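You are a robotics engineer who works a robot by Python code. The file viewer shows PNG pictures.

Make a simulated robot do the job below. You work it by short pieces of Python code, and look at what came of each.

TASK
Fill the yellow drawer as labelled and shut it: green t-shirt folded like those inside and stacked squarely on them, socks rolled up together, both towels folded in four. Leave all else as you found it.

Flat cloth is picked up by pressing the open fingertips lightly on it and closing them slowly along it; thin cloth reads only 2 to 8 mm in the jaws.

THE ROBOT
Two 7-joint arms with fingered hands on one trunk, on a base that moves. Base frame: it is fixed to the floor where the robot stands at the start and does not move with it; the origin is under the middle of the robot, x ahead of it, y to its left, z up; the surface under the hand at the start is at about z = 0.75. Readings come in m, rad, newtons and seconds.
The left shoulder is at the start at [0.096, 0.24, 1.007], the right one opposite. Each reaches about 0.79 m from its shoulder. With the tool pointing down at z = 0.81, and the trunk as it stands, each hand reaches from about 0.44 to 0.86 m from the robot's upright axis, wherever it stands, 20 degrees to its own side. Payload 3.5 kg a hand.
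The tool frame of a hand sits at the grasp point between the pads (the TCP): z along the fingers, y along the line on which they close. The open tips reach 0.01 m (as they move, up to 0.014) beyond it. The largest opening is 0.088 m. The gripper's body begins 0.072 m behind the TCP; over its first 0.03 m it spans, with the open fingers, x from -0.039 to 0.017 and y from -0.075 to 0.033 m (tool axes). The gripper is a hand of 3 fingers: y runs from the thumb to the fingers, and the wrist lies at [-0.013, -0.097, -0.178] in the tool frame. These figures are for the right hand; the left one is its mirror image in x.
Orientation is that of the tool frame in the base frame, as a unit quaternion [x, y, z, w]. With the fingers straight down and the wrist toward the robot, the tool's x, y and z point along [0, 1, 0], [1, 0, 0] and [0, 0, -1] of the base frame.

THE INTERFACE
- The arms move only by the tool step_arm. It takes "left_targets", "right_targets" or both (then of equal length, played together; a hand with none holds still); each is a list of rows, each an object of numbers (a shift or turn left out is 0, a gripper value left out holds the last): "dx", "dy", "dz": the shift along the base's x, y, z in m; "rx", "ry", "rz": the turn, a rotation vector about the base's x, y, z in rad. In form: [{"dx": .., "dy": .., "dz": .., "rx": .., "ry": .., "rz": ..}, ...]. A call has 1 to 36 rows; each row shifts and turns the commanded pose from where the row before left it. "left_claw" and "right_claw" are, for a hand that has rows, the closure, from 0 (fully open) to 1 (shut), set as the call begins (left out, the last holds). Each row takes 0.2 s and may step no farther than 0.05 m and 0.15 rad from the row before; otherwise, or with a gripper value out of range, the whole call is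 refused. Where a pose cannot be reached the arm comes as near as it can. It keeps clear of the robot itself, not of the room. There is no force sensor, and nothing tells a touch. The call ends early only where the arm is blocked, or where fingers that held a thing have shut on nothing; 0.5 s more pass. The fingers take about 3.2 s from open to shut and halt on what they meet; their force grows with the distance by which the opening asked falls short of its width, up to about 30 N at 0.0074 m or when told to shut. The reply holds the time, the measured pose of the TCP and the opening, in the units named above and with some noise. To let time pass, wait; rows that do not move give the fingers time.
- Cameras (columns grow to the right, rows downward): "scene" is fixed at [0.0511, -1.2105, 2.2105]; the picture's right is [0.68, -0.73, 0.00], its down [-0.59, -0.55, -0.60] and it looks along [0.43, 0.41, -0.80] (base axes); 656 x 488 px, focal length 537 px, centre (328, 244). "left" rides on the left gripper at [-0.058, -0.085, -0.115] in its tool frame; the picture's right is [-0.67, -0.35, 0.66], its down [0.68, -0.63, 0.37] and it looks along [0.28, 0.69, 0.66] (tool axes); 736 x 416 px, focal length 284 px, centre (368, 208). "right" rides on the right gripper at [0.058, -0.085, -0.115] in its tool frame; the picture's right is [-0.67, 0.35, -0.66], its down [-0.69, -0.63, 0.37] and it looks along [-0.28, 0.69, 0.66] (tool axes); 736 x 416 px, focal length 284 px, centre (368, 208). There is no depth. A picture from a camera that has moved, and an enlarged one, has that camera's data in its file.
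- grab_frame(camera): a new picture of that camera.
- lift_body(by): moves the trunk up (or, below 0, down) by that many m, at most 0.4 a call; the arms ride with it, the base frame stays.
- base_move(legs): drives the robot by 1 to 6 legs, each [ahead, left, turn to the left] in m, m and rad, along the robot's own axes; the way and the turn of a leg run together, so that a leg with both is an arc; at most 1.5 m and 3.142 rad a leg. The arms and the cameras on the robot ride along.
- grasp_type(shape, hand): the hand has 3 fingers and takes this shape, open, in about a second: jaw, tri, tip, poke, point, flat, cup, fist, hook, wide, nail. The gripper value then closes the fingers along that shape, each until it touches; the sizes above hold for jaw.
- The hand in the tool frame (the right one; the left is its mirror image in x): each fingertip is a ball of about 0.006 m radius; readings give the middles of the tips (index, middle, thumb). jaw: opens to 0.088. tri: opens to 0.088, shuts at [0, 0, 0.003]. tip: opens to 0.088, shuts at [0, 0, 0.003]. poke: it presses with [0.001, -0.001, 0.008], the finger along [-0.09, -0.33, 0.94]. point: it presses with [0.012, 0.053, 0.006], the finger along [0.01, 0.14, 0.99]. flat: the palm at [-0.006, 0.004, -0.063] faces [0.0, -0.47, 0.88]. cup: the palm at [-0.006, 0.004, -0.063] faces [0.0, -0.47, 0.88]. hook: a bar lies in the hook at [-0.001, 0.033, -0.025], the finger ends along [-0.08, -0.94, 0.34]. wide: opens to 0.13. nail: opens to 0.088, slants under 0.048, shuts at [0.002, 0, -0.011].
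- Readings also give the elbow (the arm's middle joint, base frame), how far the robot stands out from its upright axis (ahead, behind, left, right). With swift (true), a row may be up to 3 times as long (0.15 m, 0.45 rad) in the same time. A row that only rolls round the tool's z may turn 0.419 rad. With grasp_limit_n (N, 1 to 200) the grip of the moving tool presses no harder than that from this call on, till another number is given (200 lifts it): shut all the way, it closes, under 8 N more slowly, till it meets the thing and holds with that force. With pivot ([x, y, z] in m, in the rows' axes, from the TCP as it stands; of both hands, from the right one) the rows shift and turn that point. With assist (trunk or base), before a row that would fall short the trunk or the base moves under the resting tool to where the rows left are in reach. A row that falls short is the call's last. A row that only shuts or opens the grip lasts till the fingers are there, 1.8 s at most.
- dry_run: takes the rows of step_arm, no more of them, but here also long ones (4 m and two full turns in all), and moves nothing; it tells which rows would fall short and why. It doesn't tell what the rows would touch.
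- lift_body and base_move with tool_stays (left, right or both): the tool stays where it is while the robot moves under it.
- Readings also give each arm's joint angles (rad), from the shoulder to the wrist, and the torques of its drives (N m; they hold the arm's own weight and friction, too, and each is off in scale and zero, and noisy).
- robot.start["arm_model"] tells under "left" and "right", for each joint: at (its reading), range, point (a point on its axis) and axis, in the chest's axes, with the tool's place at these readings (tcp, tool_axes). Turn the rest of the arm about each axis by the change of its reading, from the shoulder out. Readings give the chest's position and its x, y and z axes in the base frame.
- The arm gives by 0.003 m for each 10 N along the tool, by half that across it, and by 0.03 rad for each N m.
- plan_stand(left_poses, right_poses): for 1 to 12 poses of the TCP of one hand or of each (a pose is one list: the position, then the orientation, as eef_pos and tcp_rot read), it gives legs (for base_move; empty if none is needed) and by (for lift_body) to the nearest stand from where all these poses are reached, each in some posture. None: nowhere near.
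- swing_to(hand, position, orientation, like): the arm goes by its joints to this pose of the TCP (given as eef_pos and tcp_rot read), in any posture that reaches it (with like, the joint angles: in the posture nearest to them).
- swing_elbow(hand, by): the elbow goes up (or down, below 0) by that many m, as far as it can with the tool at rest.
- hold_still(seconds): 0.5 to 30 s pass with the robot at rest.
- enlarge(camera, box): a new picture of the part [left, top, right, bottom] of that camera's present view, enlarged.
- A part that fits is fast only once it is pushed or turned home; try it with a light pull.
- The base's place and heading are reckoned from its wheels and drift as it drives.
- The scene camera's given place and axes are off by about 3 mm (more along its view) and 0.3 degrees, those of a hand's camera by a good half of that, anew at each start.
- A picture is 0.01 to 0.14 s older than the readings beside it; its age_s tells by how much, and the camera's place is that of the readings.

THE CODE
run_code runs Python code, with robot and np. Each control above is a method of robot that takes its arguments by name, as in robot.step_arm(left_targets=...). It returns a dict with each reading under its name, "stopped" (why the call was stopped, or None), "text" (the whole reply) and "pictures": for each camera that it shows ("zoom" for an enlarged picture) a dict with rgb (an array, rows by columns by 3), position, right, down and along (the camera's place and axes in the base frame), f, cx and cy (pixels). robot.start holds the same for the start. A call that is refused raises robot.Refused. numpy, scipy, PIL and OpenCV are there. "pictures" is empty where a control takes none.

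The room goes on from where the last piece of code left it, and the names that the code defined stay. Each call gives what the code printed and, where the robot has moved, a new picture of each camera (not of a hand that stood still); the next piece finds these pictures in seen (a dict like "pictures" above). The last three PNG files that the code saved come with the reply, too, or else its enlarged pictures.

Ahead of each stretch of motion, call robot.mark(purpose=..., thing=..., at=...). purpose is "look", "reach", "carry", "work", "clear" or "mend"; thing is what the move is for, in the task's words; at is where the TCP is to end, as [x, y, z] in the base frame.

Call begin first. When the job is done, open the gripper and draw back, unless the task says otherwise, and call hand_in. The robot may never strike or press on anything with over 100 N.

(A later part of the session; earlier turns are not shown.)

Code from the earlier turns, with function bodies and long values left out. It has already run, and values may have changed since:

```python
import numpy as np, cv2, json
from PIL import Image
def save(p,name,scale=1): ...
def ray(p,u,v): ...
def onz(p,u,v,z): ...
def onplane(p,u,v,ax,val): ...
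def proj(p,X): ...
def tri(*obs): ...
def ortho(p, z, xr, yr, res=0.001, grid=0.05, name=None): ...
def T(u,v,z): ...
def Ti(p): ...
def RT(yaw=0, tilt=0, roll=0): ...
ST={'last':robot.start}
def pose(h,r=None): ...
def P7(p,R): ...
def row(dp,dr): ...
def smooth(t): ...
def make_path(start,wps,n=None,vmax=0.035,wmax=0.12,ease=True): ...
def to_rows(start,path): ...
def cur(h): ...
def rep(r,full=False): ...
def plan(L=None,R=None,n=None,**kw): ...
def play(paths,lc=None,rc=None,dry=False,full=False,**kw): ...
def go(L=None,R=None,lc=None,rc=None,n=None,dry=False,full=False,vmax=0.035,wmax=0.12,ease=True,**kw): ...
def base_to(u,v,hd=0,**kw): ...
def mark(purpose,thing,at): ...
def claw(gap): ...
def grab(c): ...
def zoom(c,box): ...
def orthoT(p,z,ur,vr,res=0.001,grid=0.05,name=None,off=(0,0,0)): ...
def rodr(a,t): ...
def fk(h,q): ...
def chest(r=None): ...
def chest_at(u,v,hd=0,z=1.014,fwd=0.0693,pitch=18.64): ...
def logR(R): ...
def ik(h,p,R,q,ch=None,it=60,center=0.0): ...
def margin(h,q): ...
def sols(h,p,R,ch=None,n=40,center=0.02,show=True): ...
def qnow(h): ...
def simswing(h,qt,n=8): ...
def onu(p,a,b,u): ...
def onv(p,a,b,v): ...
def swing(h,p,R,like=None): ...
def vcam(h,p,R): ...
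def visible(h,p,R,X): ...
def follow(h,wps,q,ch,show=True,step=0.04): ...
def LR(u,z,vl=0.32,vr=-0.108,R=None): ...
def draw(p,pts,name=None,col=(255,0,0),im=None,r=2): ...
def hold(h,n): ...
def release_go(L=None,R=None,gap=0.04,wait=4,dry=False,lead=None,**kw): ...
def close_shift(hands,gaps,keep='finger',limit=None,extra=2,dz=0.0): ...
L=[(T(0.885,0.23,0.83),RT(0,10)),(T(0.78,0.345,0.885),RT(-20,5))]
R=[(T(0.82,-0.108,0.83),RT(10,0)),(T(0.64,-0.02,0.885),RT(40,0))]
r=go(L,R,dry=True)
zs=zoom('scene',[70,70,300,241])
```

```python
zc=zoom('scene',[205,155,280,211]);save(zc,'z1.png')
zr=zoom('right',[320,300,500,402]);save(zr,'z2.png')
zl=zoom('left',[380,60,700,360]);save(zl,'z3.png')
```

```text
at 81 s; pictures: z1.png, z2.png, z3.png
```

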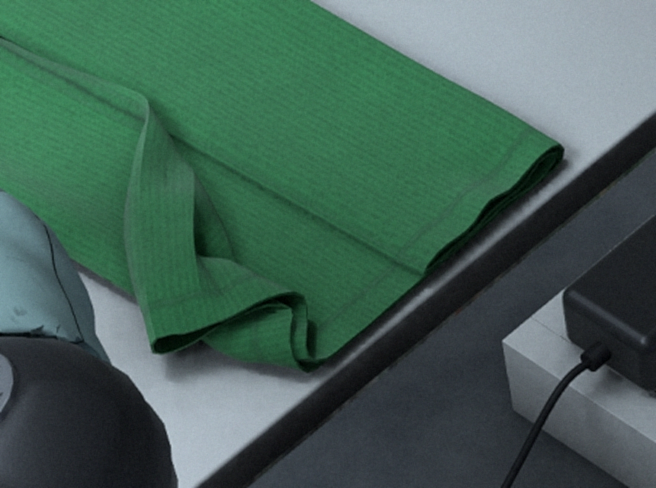

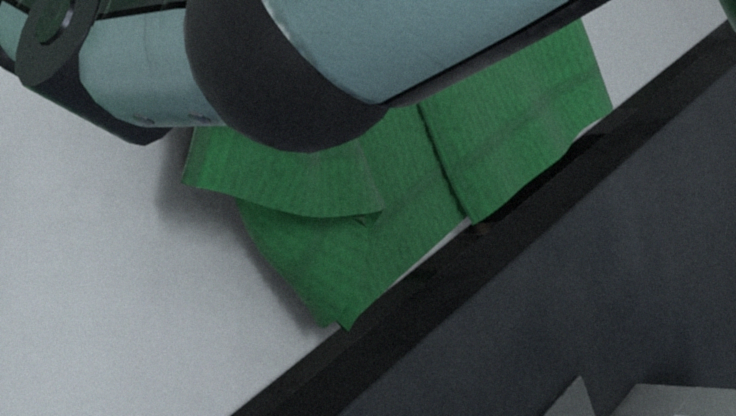

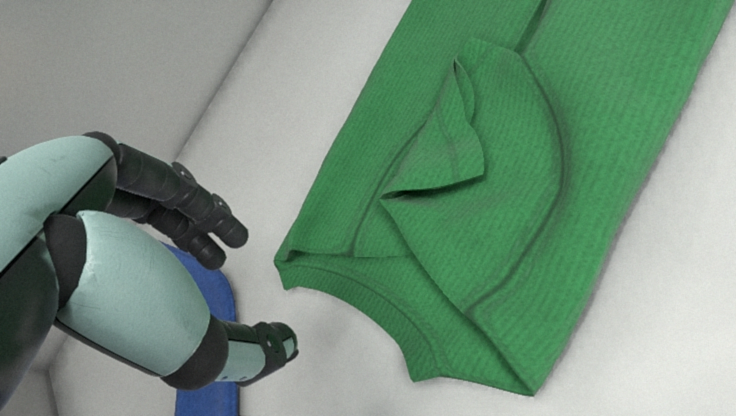

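```python
def tr(nm,*obs):
    X,e=tri(*obs);print(nm,np.round(Ti(X),4),e);return Ti(X)
tr('flap corner',(zc,153,350),(zr,183,183))
tr('hem bend',(zc,300,297),(zr,383,210))
tr('hem fold',(zc,312,369),(zr,345,329))
tr('flap1 corner',(zc,426,272),(zr,473,222))
zs2=zoom('scene',[120,110,200,170]);save(zs2,'z1.png')
zr2=zoom('right',[250,0,450,170]);save(zr2,'z2.png')
zr3=zoom('right',[310,270,440,390]);save(zr3,'z3.png')
```

```text
flap corner [ 0.7278 -0.0896  0.764 ] [0.0012, 0.0012]
hem bend [ 0.7853 -0.1185  0.7696] [0.0005, 0.0005]
hem fold [ 0.768  -0.1416  0.7584] [0.0008, 0.0008]
flap1 corner [ 0.8352 -0.1404  0.7577] [0.0012, 0.0012]
at 81 s; pictures: z1.png, z2.png, z3.png
```

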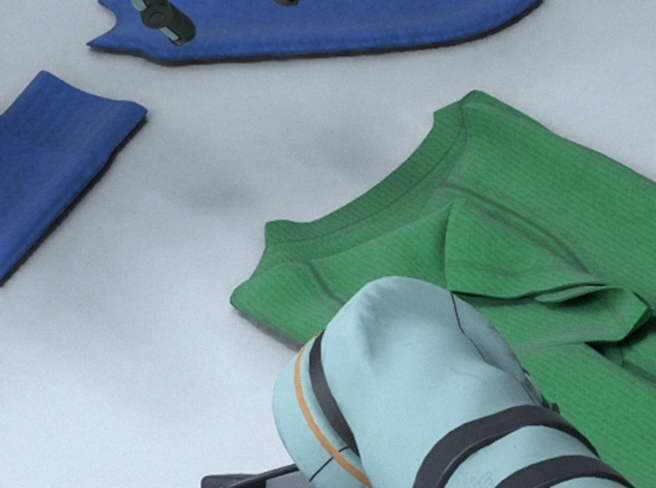

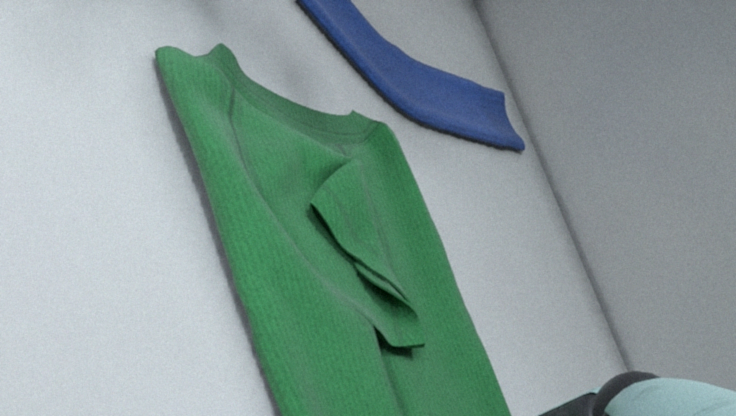

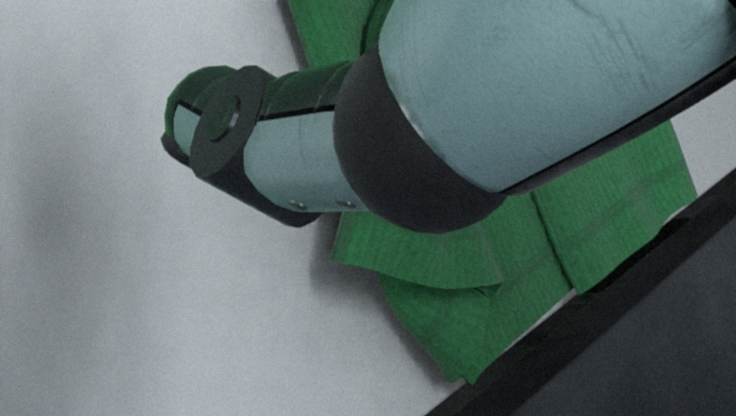

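```python
mark('mend','green t-shirt hem corner',T(0.747,-0.079,0.771))
Rm=RT(10,30)
R=[(T(0.68,-0.08,0.81),RT(15,25)),(T(0.712,-0.085,0.773),Rm),(T(0.747,-0.079,0.771),Rm)]
r=go(R=R,dry=True,vmax=0.02)
if 'every row' in r['text']:
    go(R=R,vmax=0.02,rc=claw(0.032))
    save(zoom('right',[230,150,490,340]),'z1.png')
    save(zoom('scene',[205,155,280,211]),'z2.png')
```

```text
dry 11 rows: right hand would fall short: row 5, 6, 7, 8, 9 (row 5: joint 5 at its end (1 is at the shoulder); short by 0.014 m and 0.087 rad; another posture of the arm reaches the last pose; with assist the robot looks for a place from which the rows are in reach)
right fingertips at the last pose, as now bent (base frame): [[0.771, -0.03, 0.78], [0.774, -0.044, 0.78], [0.73, -0.045, 0.756]]
at 81 s; pictures: scene
```

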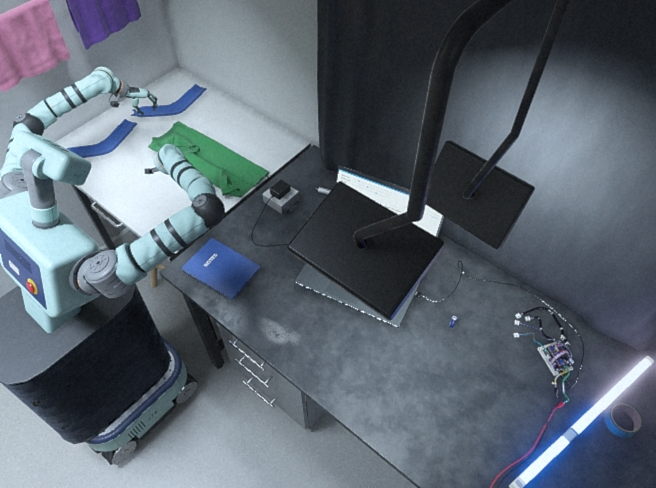

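```python
def ok(r): return 'every row' in r['text']
import io,contextlib
def quiet(f,*a,**k):
    with contextlib.redirect_stdout(io.StringIO()): return f(*a,**k)
for yaw,tilt in ((18,30),(20,26),(25,26),(20,20),(25,20)):
    Rm=RT(yaw,tilt);d=np.array([np.cos(np.radians(yaw)),np.sin(np.radians(yaw))])
    c=np.array([0.728,-0.0885])+0.0205*d
    zz=0.7565+0.003+0.022*np.sin(np.radians(tilt))
    R=[(T(*(c-0.065*d),0.81),RT(yaw+5,tilt-5)),(T(*(c-0.035*d),zz+0.002),Rm),(T(*c,zz),Rm)]
    r=quiet(go,R=R,dry=True,vmax=0.02);print(yaw,tilt,r['text'][:110])
    if ok(r): break
if ok(r):
    mark('mend','green t-shirt hem corner',T(*c,zz))
    go(R=R,vmax=0.02,rc=claw(0.032),full=True)
    save(zoom('right',[230,150,490,340]),'z1.png')
    save(zoom('scene',[205,155,280,211]),'z2.png')
```

```text
18 30 right hand would fall short: row 6, 7, 8, 9, 10 (row 6: joint 5 at its end (1 is at the shoulder); short by 0.
20 26 right hand would fall short: row 7, 8, 9, 10 (row 7: joint 5 at its end (1 is at the shoulder); short by 0.016
25 26 right hand would fall short: row 8, 9, 10 (row 8: joint 5 at its end (1 is at the shoulder); short by 0.012 m 
20 20 right hand would fall short: row 8, 9, 10 (row 8: joint 5 at its end (1 is at the shoulder); short by 0.014 m 
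25 20 right hand would fall short: row 9, 10 (row 9: joint 5 at its end (1 is at the shoulder); short by 0.006 m and
at 81 s; pictures: scene
```

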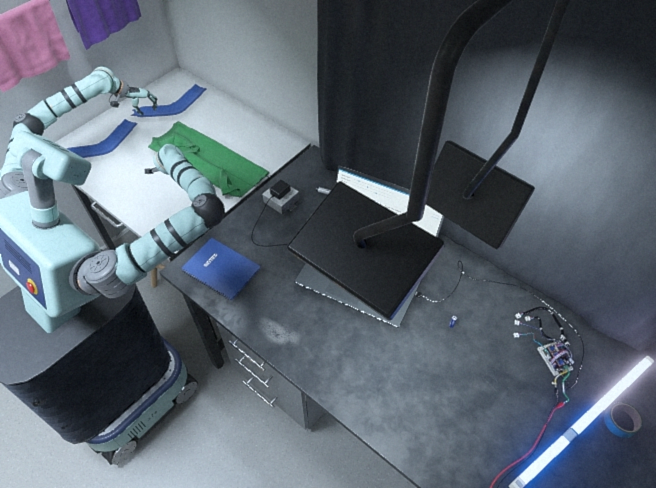

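```python
print(qnow('right'))
for nm,p,R in [('mend',T(0.747,-0.079,0.771),RT(10,30)),('down',T(0.74,-0.12,0.77),RT(0,0)),('back',T(0.79,-0.12,0.775),RT(0,-20)),('y-30',T(0.8,-0.04,0.765),RT(-30,0)),('y60',T(0.8,-0.04,0.765),RT(60,0)),('near',T(0.55,-0.1,0.78),RT(20,40))]:
    print(nm);o=sols('right',p,R,n=30,show=False)
    for q,pts in o[:6]: print('  ',np.round(q,2),'m=%.2f'%margin('right',q),'elb',np.round(pts[3],2))
```

```text
[ 2.068  0.871 -1.517  1.85  -2.11   1.08  -2.539]
mend
   [ 1.05  0.51 -0.76  1.74  0.31 -1.31  1.37] m=0.78 elb [ 0.43 -0.36  0.82]
   [ 1.37  0.73 -1.21  1.75  0.42 -1.32  1.83] m=0.77 elb [ 0.47 -0.39  0.91]
   [ 1.26  0.68 -1.07  1.74  2.79  1.32 -2.19] m=0.07 elb [ 0.46 -0.38  0.88]
down
   [ 1.37  0.64 -0.89  1.55  1.15 -1.71  1.57] m=0.96 elb [ 0.48 -0.37  0.91]
   [ 1.69  0.79 -1.39  1.56  1.28 -1.39  1.71] m=0.95 elb [ 0.5  -0.38  1.  ]
   [ 1.12  0.29 -0.37  1.54  0.84 -1.96  1.27] m=0.69 elb [ 0.44 -0.3   0.82]
   [ 2.    0.77 -1.86  1.56 -2.36  1.07 -1.91] m=0.50 elb [ 0.5  -0.35  1.07]
   [ 1.08 -0.24  0.21  1.54  2.16  1.89  2.61] m=0.16 elb [ 0.4  -0.16  0.8 ]
back
   [ 1.63  0.41 -0.85  0.77  1.47 -1.71  1.14] m=0.74 elb [ 0.51 -0.27  0.96]
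   [ 1.51  0.18 -0.17  0.76  0.92 -1.93  1.02] m=0.58 elb [ 0.5  -0.23  0.92]
   [ 1.6  -0.14  0.75  0.77  1.96  1.86  2.59] m=0.26 elb [ 0.48 -0.16  0.93]
   [ 1.92  0.5  -1.72  0.78 -1.76  1.29 -2.81] m=0.19 elb [ 0.52 -0.27  1.03]
   [ 1.97 -0.24  1.86  0.78 -1.06 -1.43  0.25] m=0.16 elb [ 0.47 -0.12  1.  ]
   [ 1.79 -0.25  1.36  0.78 -0.6  -1.64  0.39] m=0.15 elb [ 0.47 -0.13  0.96]
y-30
   [ 1.81  0.21 -1.38  0.72  1.39 -1.61  2.  ] m=0.62 elb [ 0.51 -0.2   0.98]
   [ 1.99  0.2  -1.87  0.71 -2.15  1.38 -1.93] m=0.60 elb [ 0.5  -0.19  1.02]
   [ 1.66  0.14 -0.91  0.71  0.99 -1.77  1.92] m=0.54 elb [ 0.5  -0.2   0.95]
   [ 1.55 -0.01 -0.41  0.7   0.52 -1.82  1.75] m=0.39 elb [ 0.48 -0.17  0.92]
   [ 1.53 -0.06 -0.27  0.7   2.38  1.81 -2.59] m=0.34 elb [ 0.47 -0.16  0.91]
   [ 2.15 -0.37  2.44  0.71  0.38  0.96 -2.43] m=0.03 elb [ 0.44 -0.07  1.02]
y60
   [ 1.78  0.44 -1.44  0.69 -1.39  0.97  2.28] m=0.65 elb [ 0.52 -0.27  0.99]
   [ 1.64  0.39 -1.    0.68 -1.9   1.15  2.27] m=0.65 elb [ 0.51 -0.27  0.96]
   [ 1.61  0.37 -0.89  0.68  1.78 -1.2  -0.23] m=0.65 elb [ 0.51 -0.26  0.95]
   [ 1.53  0.26 -0.49  0.68  1.46 -1.37 -0.22] m=0.64 elb [ 0.5  -0.25  0.93]
   [ 1.75 -0.22  1.35  0.69  2.17  1.57  1.5 ] m=0.18 elb [ 0.48 -0.14  0.95]
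   [ 1.83 -0.23  1.6   0.69 -0.25 -1.52 -0.8 ] m=0.17 elb [ 0.48 -0.13  0.96]
near
   [ 0.06 -0.1  -0.39  2.42  0.19 -1.    0.13] m=0.10 elb [ 0.14 -0.24  0.71]
   [ 0.29  0.36 -0.59  2.43 -0.02 -1.15  0.85] m=0.08 elb [ 0.21 -0.37  0.71]
   [ 0.49  0.61 -0.77  2.44 -0.06 -1.3   1.27] m=0.07 elb [ 0.28 -0.42  0.75]
   [ 0.12  0.04 -0.44  2.42  2.7   1.03  2.94] m=0.06 elb [ 0.15 -0.28  0.7 ]
   [ 0.9   0.89 -1.19  2.46  2.2   1.58 -2.23] m=0.05 elb [ 0.38 -0.46  0.84]
   [ 0.99  0.91 -1.28  2.46  0.02 -1.63  1.94] m=0.05 elb [ 0.39 -0.46  0.85]
at 81 s; pictures: none, as the robot has not moved
```

```python
def handpts(h):
    s=1 if h=='right' else -1
    return np.array([[0,0.055,0.01],[0,-0.055,0.01],[s*0.075,-0.1,-0.115],[0,0.035,-0.09],[0,-0.097,-0.178]])
def simswing(h,qt,n=12):
    cp,cR=chest();q0=qnow(h)
    for a in np.linspace(0,1,n+1):
        x,Rx,pts,_=fk(h,q0+(qt-q0)*a)
        H=Ti(cp+(x+handpts(h)@Rx.T)@cR.T)
        print('%.2f'%a,'tcp',np.round(Ti(cp+cR@x),3),'minz %.3f'%H[:,2].min(),'maxv %.2f'%H[:,1].max(),'elb',np.round(Ti(cp+cR@pts[3]),2),'wr',np.round(Ti(cp+cR@pts[5]),2))
pre=T(0.665,-0.085,0.85);Rp=RT(10,25)
qt,e,pts=ik('right',pre,Rp,[1.6,0.8,-1.3,1.9,0.8,-1.3,1.7],center=0.002);print(np.round(qt,2),e)
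simswing('right',qt)
```

```text
[ 1.52  0.88 -1.19  2.14  0.86 -1.71  2.  ] 3.1645823225750696e-08
0.00 tcp [ 0.636 -0.022  0.888] minz 0.878 maxv 0.01 elb [ 0.49 -0.37  1.11] wr [ 0.57 -0.09  1.07]
0.08 tcp [0.592 0.027 0.895] minz 0.882 maxv 0.06 elb [ 0.49 -0.37  1.1 ] wr [ 0.57 -0.1   1.05]
0.17 tcp [0.559 0.066 0.925] minz 0.902 maxv 0.09 elb [ 0.49 -0.37  1.08] wr [ 0.56 -0.1   1.04]
0.25 tcp [0.547 0.091 0.966] minz 0.933 maxv 0.12 elb [ 0.49 -0.38  1.07] wr [ 0.56 -0.1   1.04]
0.33 tcp [0.556 0.1   1.007] minz 0.954 maxv 0.13 elb [ 0.49 -0.38  1.06] wr [ 0.55 -0.1   1.03]
0.42 tcp [0.582 0.095 1.036] minz 0.957 maxv 0.13 elb [ 0.49 -0.38  1.05] wr [ 0.55 -0.1   1.02]
0.50 tcp [0.618 0.077 1.046] minz 0.970 maxv 0.12 elb [ 0.49 -0.39  1.04] wr [ 0.54 -0.11  1.01]
0.58 tcp [0.653 0.053 1.036] minz 0.954 maxv 0.11 elb [ 0.49 -0.39  1.03] wr [ 0.54 -0.11  1.  ]
0.67 tcp [0.679 0.025 1.008] minz 0.914 maxv 0.08 elb [ 0.49 -0.4   1.01] wr [ 0.53 -0.11  0.99]
0.75 tcp [ 0.693 -0.004  0.969] minz 0.893 maxv 0.05 elb [ 0.49 -0.4   1.  ] wr [ 0.52 -0.12  0.99]
0.83 tcp [ 0.694 -0.032  0.927] minz 0.890 maxv 0.01 elb [ 0.49 -0.4   0.99] wr [ 0.52 -0.12  0.98]
0.92 tcp [ 0.683 -0.059  0.886] minz 0.848 maxv -0.03 elb [ 0.48 -0.41  0.98] wr [ 0.51 -0.12  0.98]
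1.00 tcp [ 0.665 -0.085  0.85 ] minz 0.818 maxv -0.04 elb [ 0.48 -0.41  0.97] wr [ 0.51 -0.13  0.97]
at 81 s; pictures: none, as the robot has not moved
```

```python
mark('mend','green t-shirt hem corner',T(0.747,-0.079,0.771))
swing('right',pre,Rp,qt)
Rm=RT(10,30)
R=[(T(0.70,-0.087,0.79),Rm),(T(0.718,-0.085,0.772),Rm),(T(0.747,-0.080,0.771),Rm)]
r=go(R=R,dry=True,vmax=0.02)
if ok(r):
    go(R=R,vmax=0.02,rc=claw(0.032),full=True)
    save(zoom('right',[230,150,490,340]),'z1.png')
    save(zoom('scene',[205,155,280,211]),'z2.png')
```

```text
t=85.0 stopped=None
  L uvz=[0.7797, 0.3446, 0.8849] gap=0.0364 elbow=[0.39, 0.44, 1.01] err=[-0.3, -0.4, -0.1] 0.2deg
    q=[1.332, 1.328, -0.74, 1.292, 1.881, -1.196, 0.222] tau=[12.02, 7.37, 5.93, 0.79, 0.01, 0.36, -0.01]
  R uvz=[0.6645, -0.0851, 0.85] gap=0.0372 elbow=[0.48, -0.41, 0.97]
    q=[1.532, 0.883, -1.189, 2.159, 0.878, -1.737, 2.004] tau=[12.88, 2.83, 5.96, 1.15, -0.46, -0.16, -0.05]
  base uv=[0.088, -0.037] hd=-0.2 chest=[0.156, -0.039, 1.015] trunk=[-0.105, 0.35]
dry 8 rows: every row is in reach
right fingertips at the last pose, as now bent (base frame): [[0.771, -0.03, 0.781], [0.774, -0.044, 0.781], [0.73, -0.045, 0.757]]
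t=87.6 stopped=None
  L uvz=[0.7795, 0.3446, 0.8851] gap=0.0364 elbow=[0.39, 0.44, 1.01] err=[-0.5, -0.4, 0.1] 0.2deg
    q=[1.332, 1.328, -0.74, 1.292, 1.881, -1.194, 0.222] tau=[11.8, 7.63, 5.99, 0.74, 0.03, 0.36, -0.02]
  R uvz=[0.7471, -0.0801, 0.771] gap=0.0325 elbow=[0.48, -0.39, 0.93] err=[0.1, -0.1, -0.0] 0.2deg
    q=[1.459, 0.764, -1.325, 1.772, 0.45, -1.328, 1.93] tau=[13.45, 4.04, 5.86, 1.96, -0.24, -0.1, -0.1]
  base uv=[0.088, -0.037] hd=-0.2 chest=[0.155, -0.039, 1.015] trunk=[-0.105, 0.35]
  >> right joints allow a turn about the tool's z of: [1.745, -3.491]
at 88 s; pictures: scene, right, z1.png, z2.png
```

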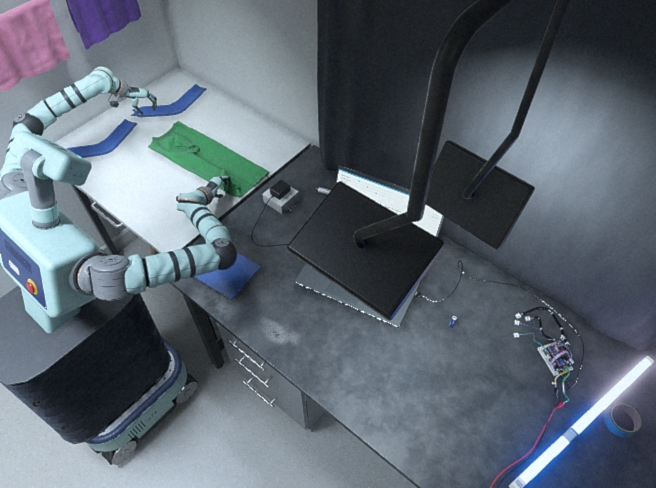

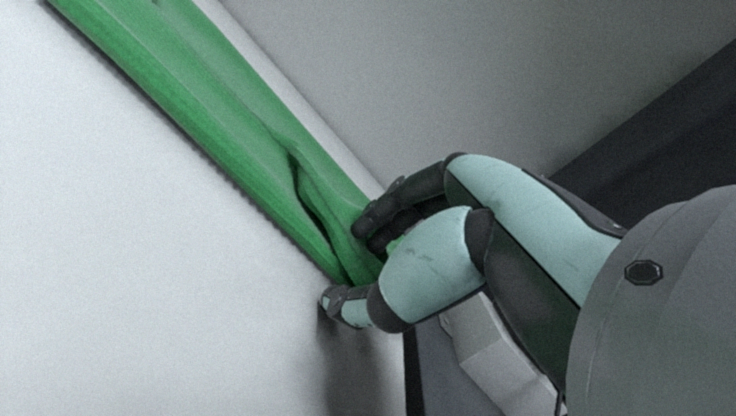

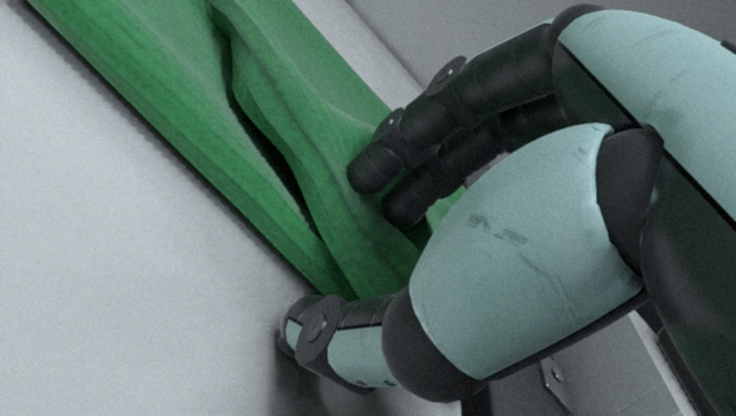

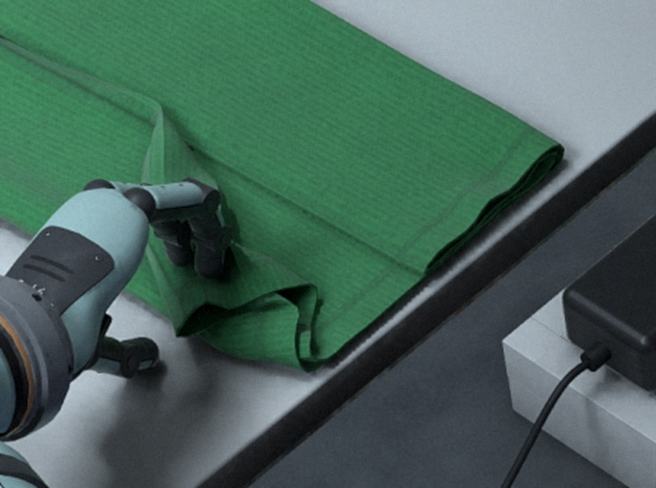

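```python
r=go(R=[(T(0.752,-0.081,0.769),Rm)],n=7,rc=1,ease=False,grasp_limit_n=10)
print(r['right_fingertips'])
save(zoom('right',[230,150,490,340]),'z1.png')
r=go(R=[(T(0.742,-0.10,0.79),RT(6,25)),(T(0.728,-0.122,0.803),RT(0,15))],vmax=0.012)
print(r['right_fingertips'])
save(zoom('scene',[205,155,280,211]),'z2.png')
```

```text
t=91.0 stopped=None
  L uvz=[0.7796, 0.3446, 0.8849] gap=0.0364 elbow=[0.39, 0.44, 1.01] err=[-0.4, -0.4, -0.1] 0.2deg
  R uvz=[0.7514, -0.081, 0.769] gap=0.0000 elbow=[0.48, -0.39, 0.93] err=[-0.6, 0.0, 0.0] 0.3deg
  base uv=[0.088, -0.037] hd=-0.2 chest=[0.155, -0.039, 1.015] trunk=[-0.105, 0.35]
  >> right joints allow a turn about the tool's z of: [1.745, -3.491]
[[0.0065, 0.003, 0.0042], [-0.0118, 0.0006, 0.0051], [-0.0004, -0.0086, 0.0045]]
t=92.8 stopped=None
  L uvz=[0.7797, 0.3446, 0.8847] gap=0.0364 elbow=[0.39, 0.44, 1.01] err=[-0.3, -0.4, -0.3] 0.2deg
  R uvz=[0.7279, -0.1217, 0.8023] gap=0.0000 elbow=[0.48, -0.4, 0.97] err=[-0.1, 0.3, -0.7] 0.4deg
  base uv=[0.088, -0.037] hd=-0.2 chest=[0.155, -0.039, 1.015] trunk=[-0.105, 0.35]
  >> right joints allow a turn about the tool's z of: [0.873, -5.061]
[[0.0064, 0.0017, 0.0025], [-0.0118, 0.0006, 0.0051], [-0.0007, -0.0096, 0.0047]]
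at 93 s; pictures: scene, right, z1.png, z2.png
```

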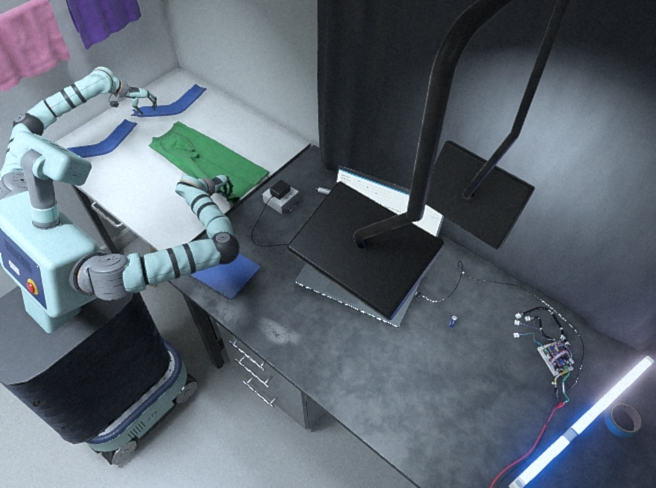

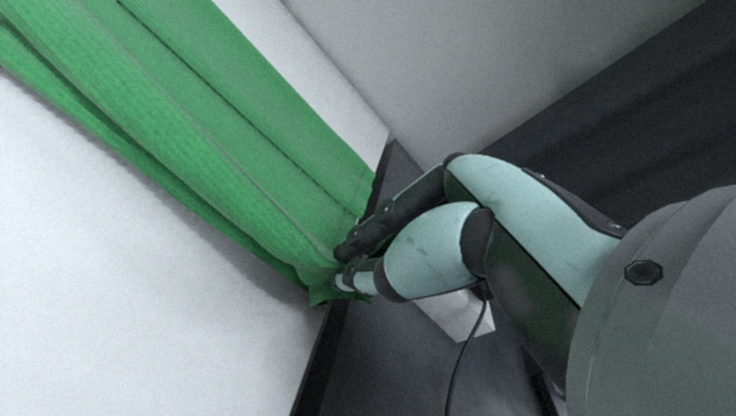

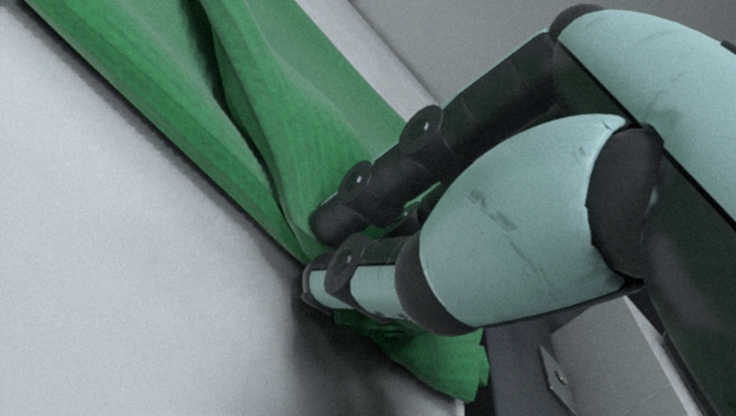

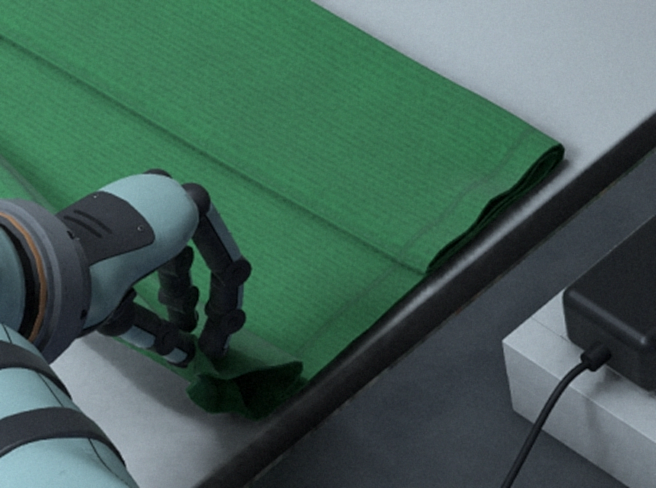

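```python
save(zoom('right',[240,190,440,330]),'z1.png')
save(zoom('scene',[215,178,255,208]),'z2.png')
save(zoom('left',[480,0,736,200]),'z3.png')
```

```text
at 93 s; pictures: z1.png, z2.png, z3.png
```

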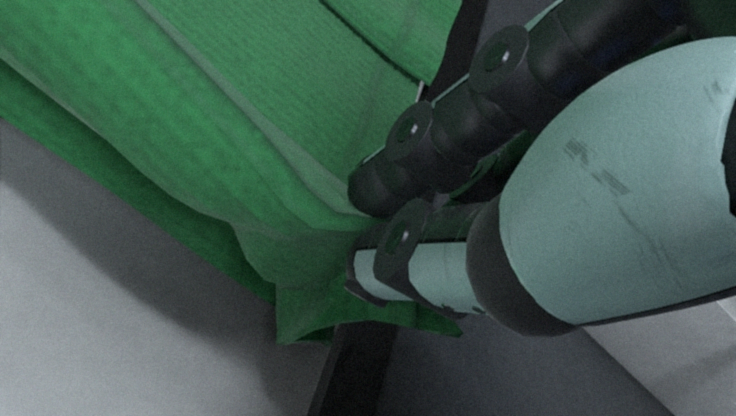

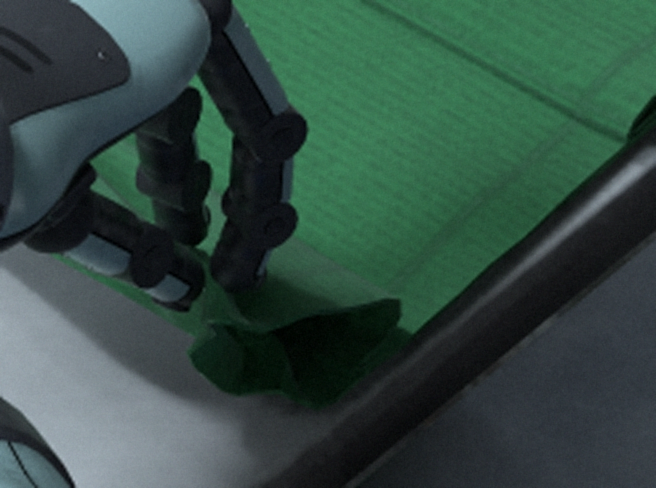

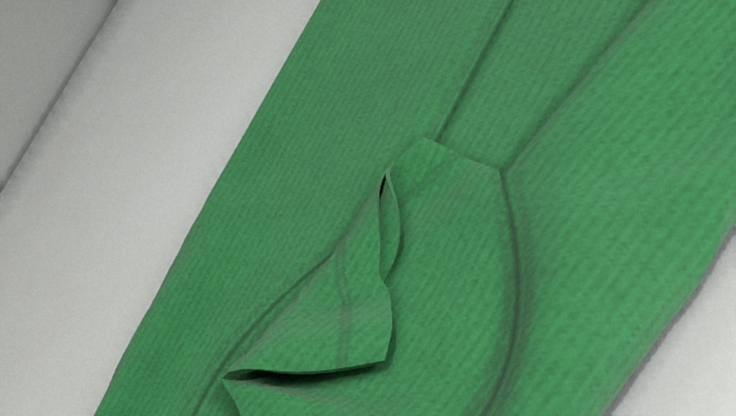

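```python
mark('mend','green t-shirt hem corner',T(0.785,-0.122,0.777))
R=[(T(0.755,-0.124,0.797),RT(0,-8)),(T(0.785,-0.123,0.778),RT(0,-30))]
r=go(R=R,dry=True,vmax=0.012,wmax=0.1)
if ok(r):
    go(R=R,vmax=0.012,wmax=0.1)
    save(zoom('scene',[205,155,280,211]),'z1.png')
    save(zoom('right',[130,130,490,400]),'z2.png')
```

```text
dry 10 rows: every row is in reach
right fingertips at the last pose, as now bent (base frame): [[0.79, -0.075, 0.774], [0.789, -0.092, 0.773], [0.781, -0.082, 0.779]]
t=95.7 stopped=None
  L uvz=[0.7797, 0.3443, 0.8851] gap=0.0364 elbow=[0.39, 0.44, 1.01] err=[-0.3, -0.7, 0.1] 0.2deg
  R uvz=[0.7862, -0.1221, 0.7791] gap=0.0000 elbow=[0.51, -0.23, 1.0] err=[1.2, 0.9, 1.1] 1.0deg
  base uv=[0.088, -0.037] hd=-0.2 chest=[0.156, -0.039, 1.015] trunk=[-0.105, 0.35]
  >> right joints allow a turn about the tool's z of: [0.175, -0.349]
at 96 s; pictures: scene, right, z1.png, z2.png
```

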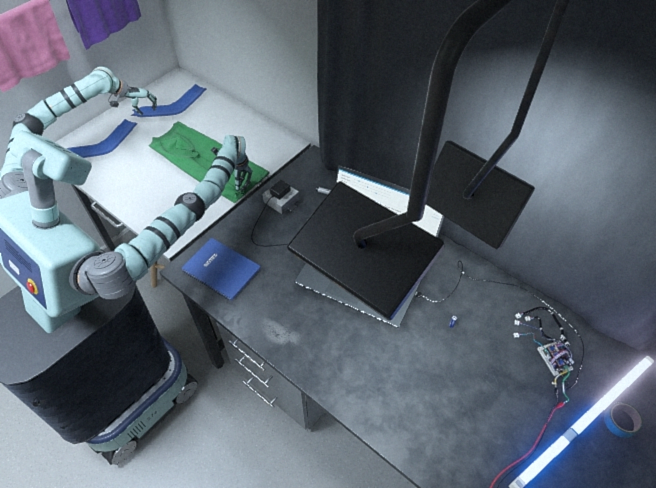

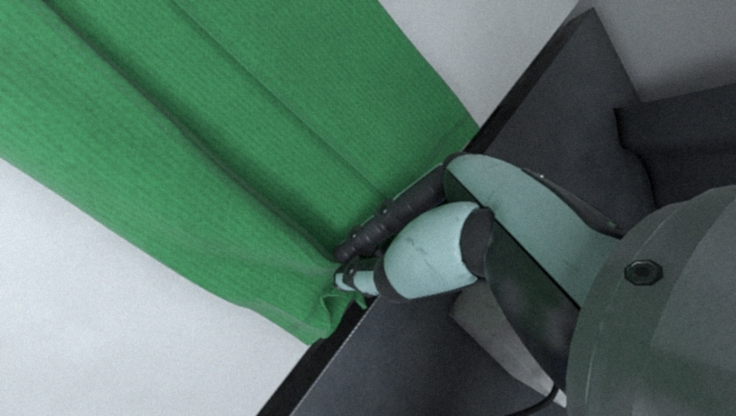

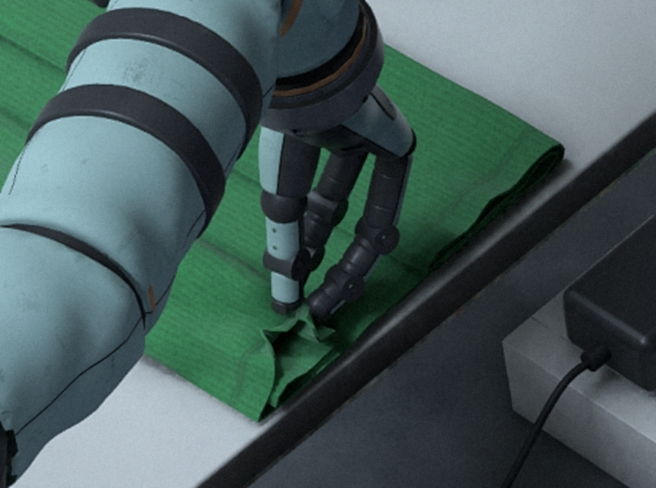

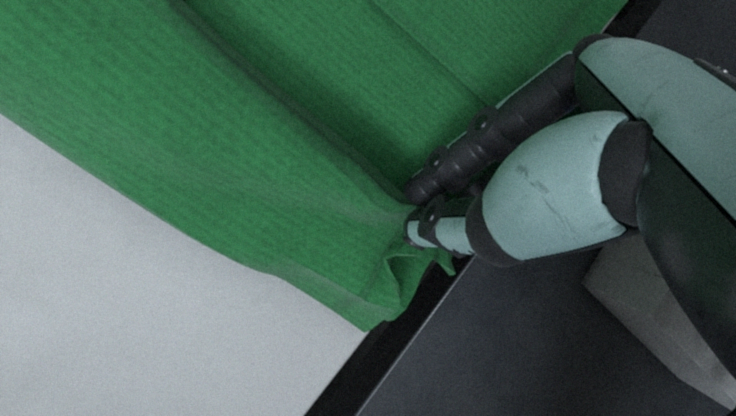

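```python
go(R=[(T(0.797,-0.122,0.778),RT(0,-24))],n=2)
mark('clear','green t-shirt hem corner',T(0.81,-0.12,0.81))
go(R=[(T(0.807,-0.122,0.782),RT(0,-12)),(T(0.814,-0.121,0.79),RT(0,-5)),(T(0.815,-0.118,0.812),RT(0,0))],n=10,rc=claw(0.05),ease=False)
save(zoom('scene',[205,155,280,211]),'z1.png')
save(zoom('right',[130,130,490,400]),'z2.png')
```

```text
t=97.6 stopped=None
  L uvz=[0.7796, 0.3444, 0.885] gap=0.0364 elbow=[0.39, 0.44, 1.01] err=[-0.4, -0.6, 0.0] 0.2deg
  R uvz=[0.7945, -0.1222, 0.7788] gap=0.0000 elbow=[0.51, -0.27, 0.99] err=[-2.5, -0.2, 0.8] 1.2deg
  base uv=[0.088, -0.037] hd=-0.2 chest=[0.156, -0.039, 1.015] trunk=[-0.105, 0.35]
  >> right joints allow a turn about the tool's z of: [0.349, -0.524]
t=100.2 stopped=None
  L uvz=[0.7795, 0.3446, 0.8849] gap=0.0364 elbow=[0.39, 0.44, 1.01] err=[-0.5, -0.4, -0.1] 0.2deg
  R uvz=[0.8116, -0.1183, 0.8134] gap=0.0497 elbow=[0.51, -0.34, 1.0] err=[-3.4, -0.3, 1.4] 1.1deg
  base uv=[0.088, -0.037] hd=-0.2 chest=[0.156, -0.039, 1.015] trunk=[-0.105, 0.35]
  >> right joints allow a turn about the tool's z of: [1.047, -1.222]
at 100 s; pictures: scene, right, z1.png, z2.png
```

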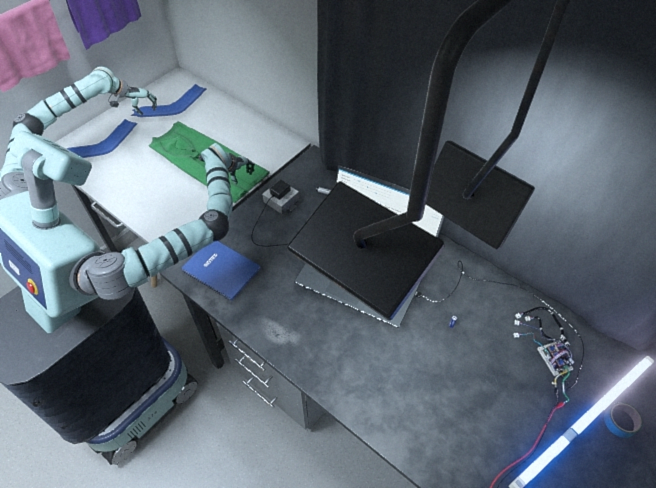

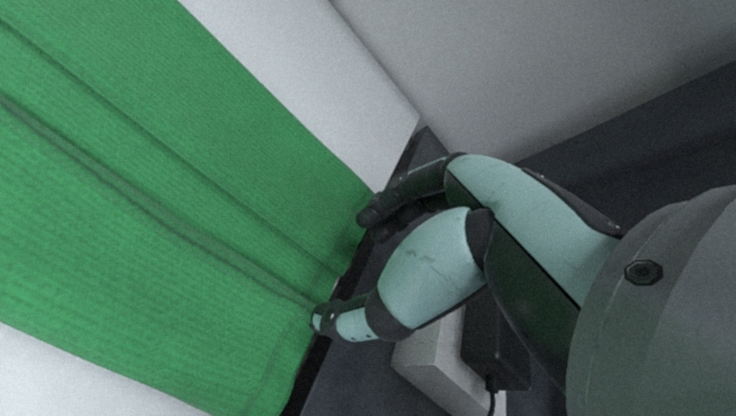

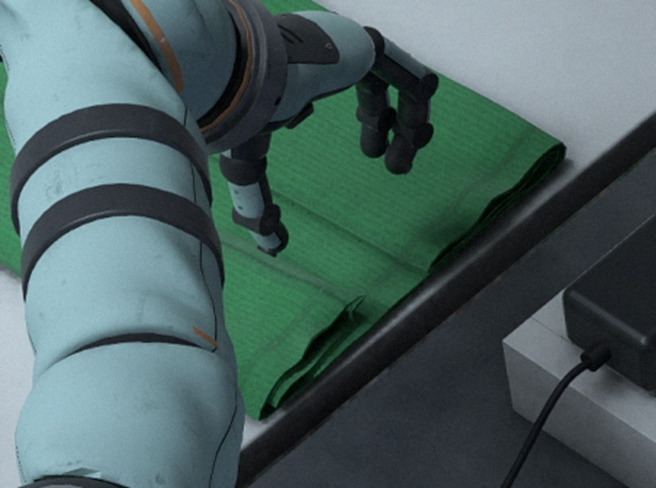

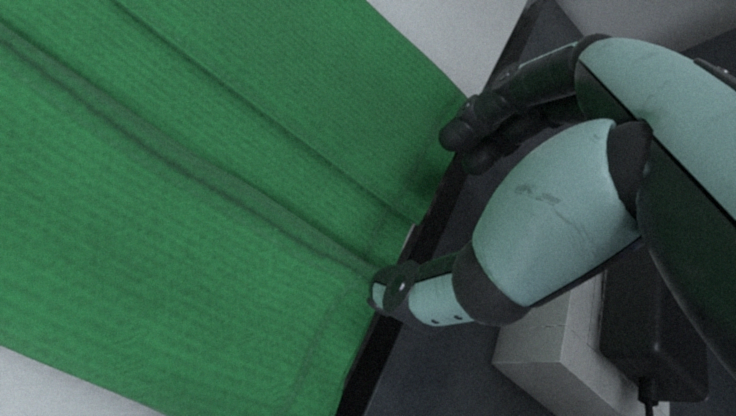

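```python
pl=grab('left');pr=grab('right')
a=orthoT(pl,0.76,(0.66,0.96),(0.05,0.42),res=0.0006)
b=orthoT(pr,0.76,(0.66,0.96),(-0.18,0.05),res=0.0006)
Image.fromarray(np.hstack([a,b])).save('o1.png')
def rot2(a): a=np.radians(a);return np.array([[np.cos(a),-np.sin(a)],[np.sin(a),np.cos(a)]])
piv0=np.array([0.82,-0.015]);press0=np.array([0.749,0.235])
def slide_pose(a):
    piv=piv0+np.array([-0.004,0.035])*smooth(min(1,a/28))+np.array([-0.012,0])*smooth(np.clip((a-55)/32.5,0,1))
    return piv+rot2(a)@(press0-piv0)
for d in (-30,-10,10,30):
    print('delta',d)
    follow('left',[((0.78,0.345,0.885),RT(-20,5))]+[((*slide_pose(a),0.763),RT(-87.5+d+a)) for a in (0,30,60,87.5)],qnow('left'),chest())
```

```text
delta -30
l [0.78 0.34 0.88] e=0.000 m=1.00 [ 1.31  1.29 -0.68  1.26  1.86 -1.23  0.22] elb [0.4  0.43 1.  ] wr [0.68 0.4  1.05]
l [0.75 0.24 0.76] e=0.018 m=0.03 [ 1.66  0.56 -0.01  0.06  1.71 -2.34 -1.33] elb [0.51 0.25 1.  ] wr [0.79 0.32 0.95]
l [0.63 0.2  0.76] e=0.122 m=0.03 [ 1.6   0.56  0.06  0.06  1.74 -2.23 -0.97] elb [0.51 0.26 0.98] wr [0.78 0.33 0.91]
l [0.56 0.08 0.76] e=0.228 m=0.03 [ 1.67  0.3  -0.04  0.06  1.48 -1.8  -0.54] elb [0.52 0.17 0.98] wr [0.79 0.17 0.9 ]
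l [ 0.55 -0.04  0.76] e=0.241 m=0.03 [ 1.87 -0.2  -0.18  0.06  0.8  -1.47  0.49] elb [0.46 0.02 1.  ] wr [ 0.7  -0.13  0.94]
delta -10
l [0.78 0.34 0.88] e=0.000 m=1.00 [ 1.31  1.29 -0.68  1.26  1.86 -1.23  0.22] elb [0.4  0.43 1.  ] wr [0.68 0.4  1.05]
l [0.75 0.24 0.76] e=0.000 m=0.53 [ 1.44  0.74 -0.56  0.57  2.32 -2.06 -0.95] elb [0.49 0.31 0.95] wr [0.77 0.33 0.94]
l [0.63 0.2  0.76] e=0.000 m=0.57 [ 0.85  1.14 -0.43  1.78  1.99 -1.41 -0.19] elb [0.36 0.44 0.9 ] wr [0.6  0.3  0.94]
l [0.56 0.08 0.76] e=0.000 m=0.23 [ 0.94  1.03 -0.68  2.29  1.3  -1.51  1.07] elb [0.38 0.41 0.88] wr [0.49 0.15 0.94]
l [ 0.55 -0.04  0.76] e=0.000 m=0.22 [ 1.25  0.54 -1.01  2.16  1.3  -2.27  2.15] elb [0.47 0.26 0.86] wr [ 0.46 -0.01  0.94]
delta 10
l [0.78 0.34 0.88] e=0.000 m=1.00 [ 1.31  1.29 -0.68  1.26  1.86 -1.23  0.22] elb [0.4  0.43 1.  ] wr [0.68 0.4  1.05]
l [0.75 0.24 0.76] e=0.000 m=0.64 [ 1.28  0.9  -0.6   0.95  2.22 -1.69 -0.68] elb [0.45 0.36 0.93] wr [0.74 0.33 0.94]
l [0.63 0.2  0.76] e=0.000 m=0.58 [ 0.87  1.28 -0.57  1.94  1.7  -1.13  0.22] elb [0.35 0.46 0.94] wr [0.57 0.28 0.94]
l [0.56 0.08 0.76] e=0.000 m=0.17 [ 1.05  1.01 -0.83  2.34  1.21 -1.77  1.63] elb [0.41 0.4  0.89] wr [0.47 0.12 0.94]
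l [ 0.55 -0.04  0.76] e=0.000 m=0.18 [ 1.48  0.52 -1.22  2.09  1.61 -2.49  2.82] elb [0.5  0.24 0.91] wr [ 0.45 -0.04  0.94]
delta 30
l [0.78 0.34 0.88] e=0.000 m=1.00 [ 1.31  1.29 -0.68  1.26  1.86 -1.23  0.22] elb [0.4  0.43 1.  ] wr [0.68 0.4  1.05]
l [0.75 0.24 0.76] e=0.000 m=0.83 [ 1.2   1.02 -0.66  1.21  2.03 -1.36 -0.36] elb [0.43 0.39 0.93] wr [0.71 0.32 0.94]
l [0.63 0.2  0.76] e=0.000 m=0.45 [ 0.95  1.35 -0.72  2.06  1.38 -1.11  0.82] elb [0.35 0.46 0.96] wr [0.55 0.26 0.94]
l [0.56 0.08 0.76] e=0.000 m=0.18 [ 1.18  0.94 -0.98  2.34  1.32 -2.13  2.22] elb [0.43 0.37 0.9 ] wr [0.47 0.09 0.94]
l [ 0.55 -0.04  0.76] e=0.000 m=0.03 [ 2.59  0.21 -2.24  1.95  1.84 -1.14  2.96] elb [0.44 0.07 1.19] wr [ 0.46 -0.08  0.94]
at 100 s; pictures: o1.png
```

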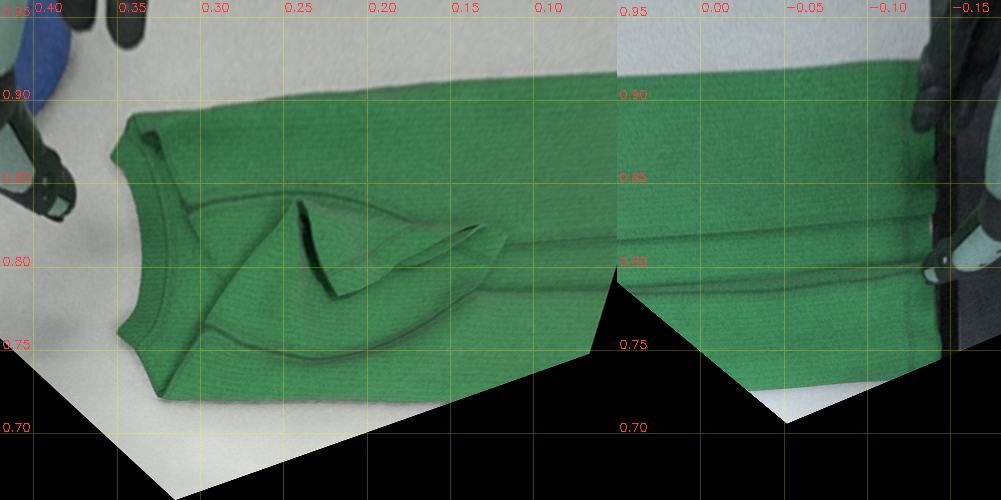

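```python
press0=np.array([0.747,0.225]);dl=-7
Rs=lambda a: RT(-87.5+dl+a)
mark('reach','green t-shirt',T(*press0,0.763))
L=[(T(0.755,0.26,0.84),RT(-70,0)),(T(*press0,0.79),Rs(0)),(T(*press0,0.768),Rs(0))]
R=[(T(0.80,-0.14,0.87),RT(5,0)),(T(0.78,-0.17,0.88),RT(10,0))]
r=go(L,R,dry=True,vmax=0.025)
if ok(r):
    go(L,R,vmax=0.025,lc=claw(0.068),full=True)
    go(L=[(T(*press0,0.763),Rs(0))],n=2,full=True)
    print(ST['last']['left_fingertips'])
```

```text
dry 14 rows: every row is in reach
left fingertips at the last pose, as now bent (base frame): [[0.728, 0.24, 0.765], [0.742, 0.239, 0.765], [0.734, 0.289, 0.765]]
right fingertips at the last pose, as now bent (base frame): [[0.815, -0.116, 0.879], [0.818, -0.13, 0.879], [0.755, -0.136, 0.879]]
t=104.3 stopped=None
  L uvz=[0.747, 0.2239, 0.7679] gap=0.0689 elbow=[0.48, 0.33, 0.95] err=[-0.0, -1.1, -0.1] 0.2deg
    q=[1.405, 0.829, -0.679, 0.763, 2.391, -1.93, -0.873] tau=[15.43, 6.32, 4.13, 1.86, 0.23, 0.14, -0.01]
  R uvz=[0.7788, -0.1701, 0.881] gap=0.0497 elbow=[0.48, -0.41, 1.03] err=[-1.2, -0.1, 1.0] 1.2deg
    q=[1.73, 0.937, -1.138, 1.491, 1.518, -1.414, 1.229] tau=[14.82, 4.44, 6.55, 0.94, -0.28, 0.16, -0.02]
  base uv=[0.088, -0.037] hd=-0.2 chest=[0.156, -0.04, 1.015] trunk=[-0.105, 0.35]
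  >> left joints allow a turn about the tool's z of: [0.175, -2.967]
  >> right joints allow a turn about the tool's z of: [1.745, -1.396]
t=105.1 stopped=None
  L uvz=[0.7466, 0.2237, 0.7646] gap=0.0689 elbow=[0.47, 0.33, 0.94] err=[-0.4, -1.3, 1.6] 0.4deg
    q=[1.398, 0.824, -0.675, 0.757, 2.386, -1.923, -0.883] tau=[13.08, 6.07, 3.22, 2.24, -0.1, -0.1, 0.01]
  R uvz=[0.7782, -0.1698, 0.8816] gap=0.0497 elbow=[0.48, -0.41, 1.03] err=[-1.8, 0.2, 1.6] 1.2deg
    q=[1.73, 0.937, -1.138, 1.491, 1.518, -1.415, 1.23] tau=[15.33, 3.7, 6.41, 0.27, -0.22, 0.11, 0.0]
  base uv=[0.088, -0.037] hd=-0.2 chest=[0.155, -0.04, 1.015] trunk=[-0.105, 0.35]
  >> left joints allow a turn about the tool's z of: [0.175, -2.967]
[[-0.0055, 0.0401, 0.0027], [0.0107, 0.0402, 0.0031], [0.0001, -0.0407, 0.0034]]
at 105 s; pictures: scene, right, left
```

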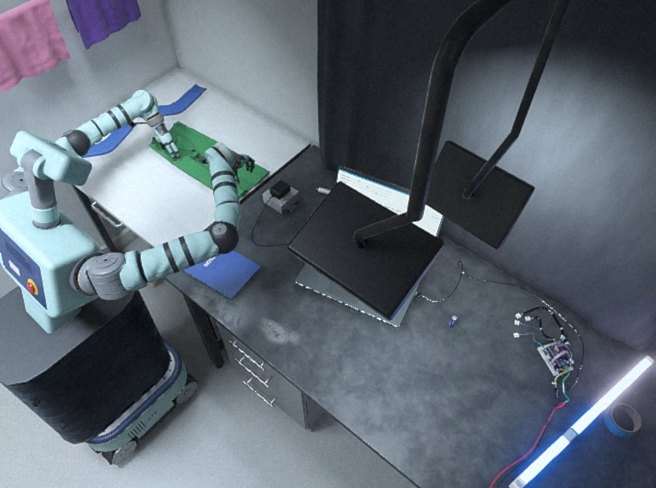

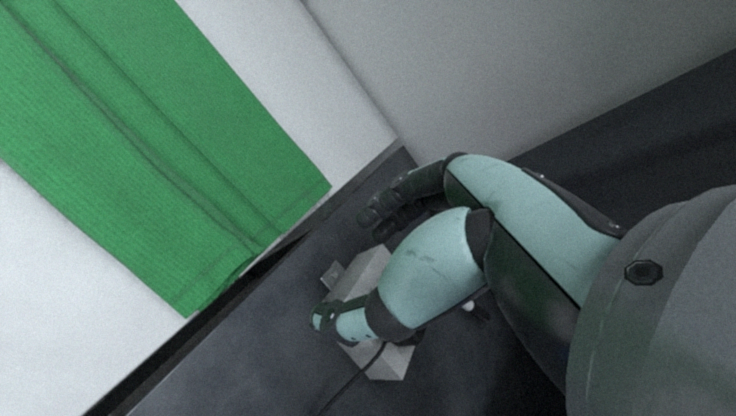

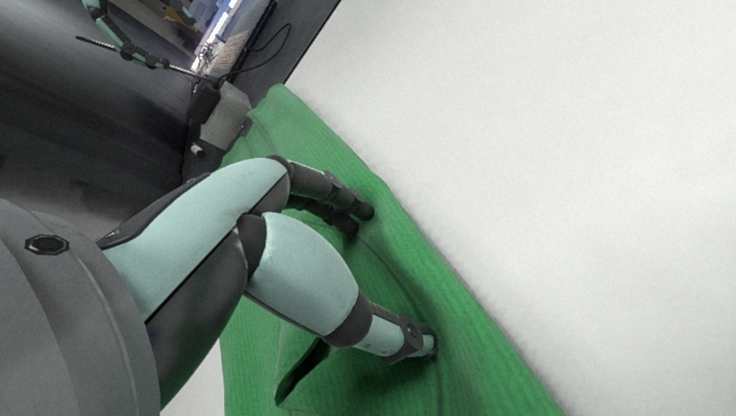

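```python
def slide_wps(a0,a1,z=0.763): return [(T(*slide_pose(a),z),Rs(a)) for a in np.linspace(a0,a1,7)[1:]]
mark('work','green t-shirt',T(*slide_pose(87.5),0.763))
r=go(L=slide_wps(0,35),dry=True,vmax=0.014,wmax=0.06)
if ok(r):
    go(L=slide_wps(0,35),vmax=0.014,wmax=0.06,full=True)
    zs=zoom('scene',[70,90,300,261]);save(zs,'z1.png')
    pr=grab('right');orthoT(pr,0.76,(0.5,1.0),(-0.2,0.4),res=0.0008,name='o1.png')
```

```text
dry 13 rows: every row is in reach
left fingertips at the last pose, as now bent (base frame): [[0.626, 0.171, 0.76], [0.638, 0.179, 0.76], [0.585, 0.241, 0.76]]
t=108.1 stopped=None
  L uvz=[0.6179, 0.1734, 0.7647] gap=0.0465 elbow=[0.36, 0.45, 0.94] err=[-0.6, -1.4, 1.7] 0.6deg
    q=[0.956, 1.285, -0.663, 1.95, 1.826, -1.117, 0.024] tau=[7.99, 6.64, 4.91, 1.24, 0.16, -0.07, -0.02]
  R uvz=[0.7783, -0.1696, 0.8816] gap=0.0497 elbow=[0.48, -0.41, 1.03] err=[-1.7, 0.4, 1.6] 1.2deg
    q=[1.745, 0.941, -1.164, 1.487, 1.525, -1.398, 1.229] tau=[14.95, 4.58, 6.69, 0.5, -0.23, 0.15, -0.03]
  base uv=[0.088, -0.037] hd=-0.2 chest=[0.155, -0.04, 1.015] trunk=[-0.105, 0.35]
  >> left joints allow a turn about the tool's z of: [1.745, -1.745]
at 109 s; pictures: scene, left, z1.png, o1.png
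```

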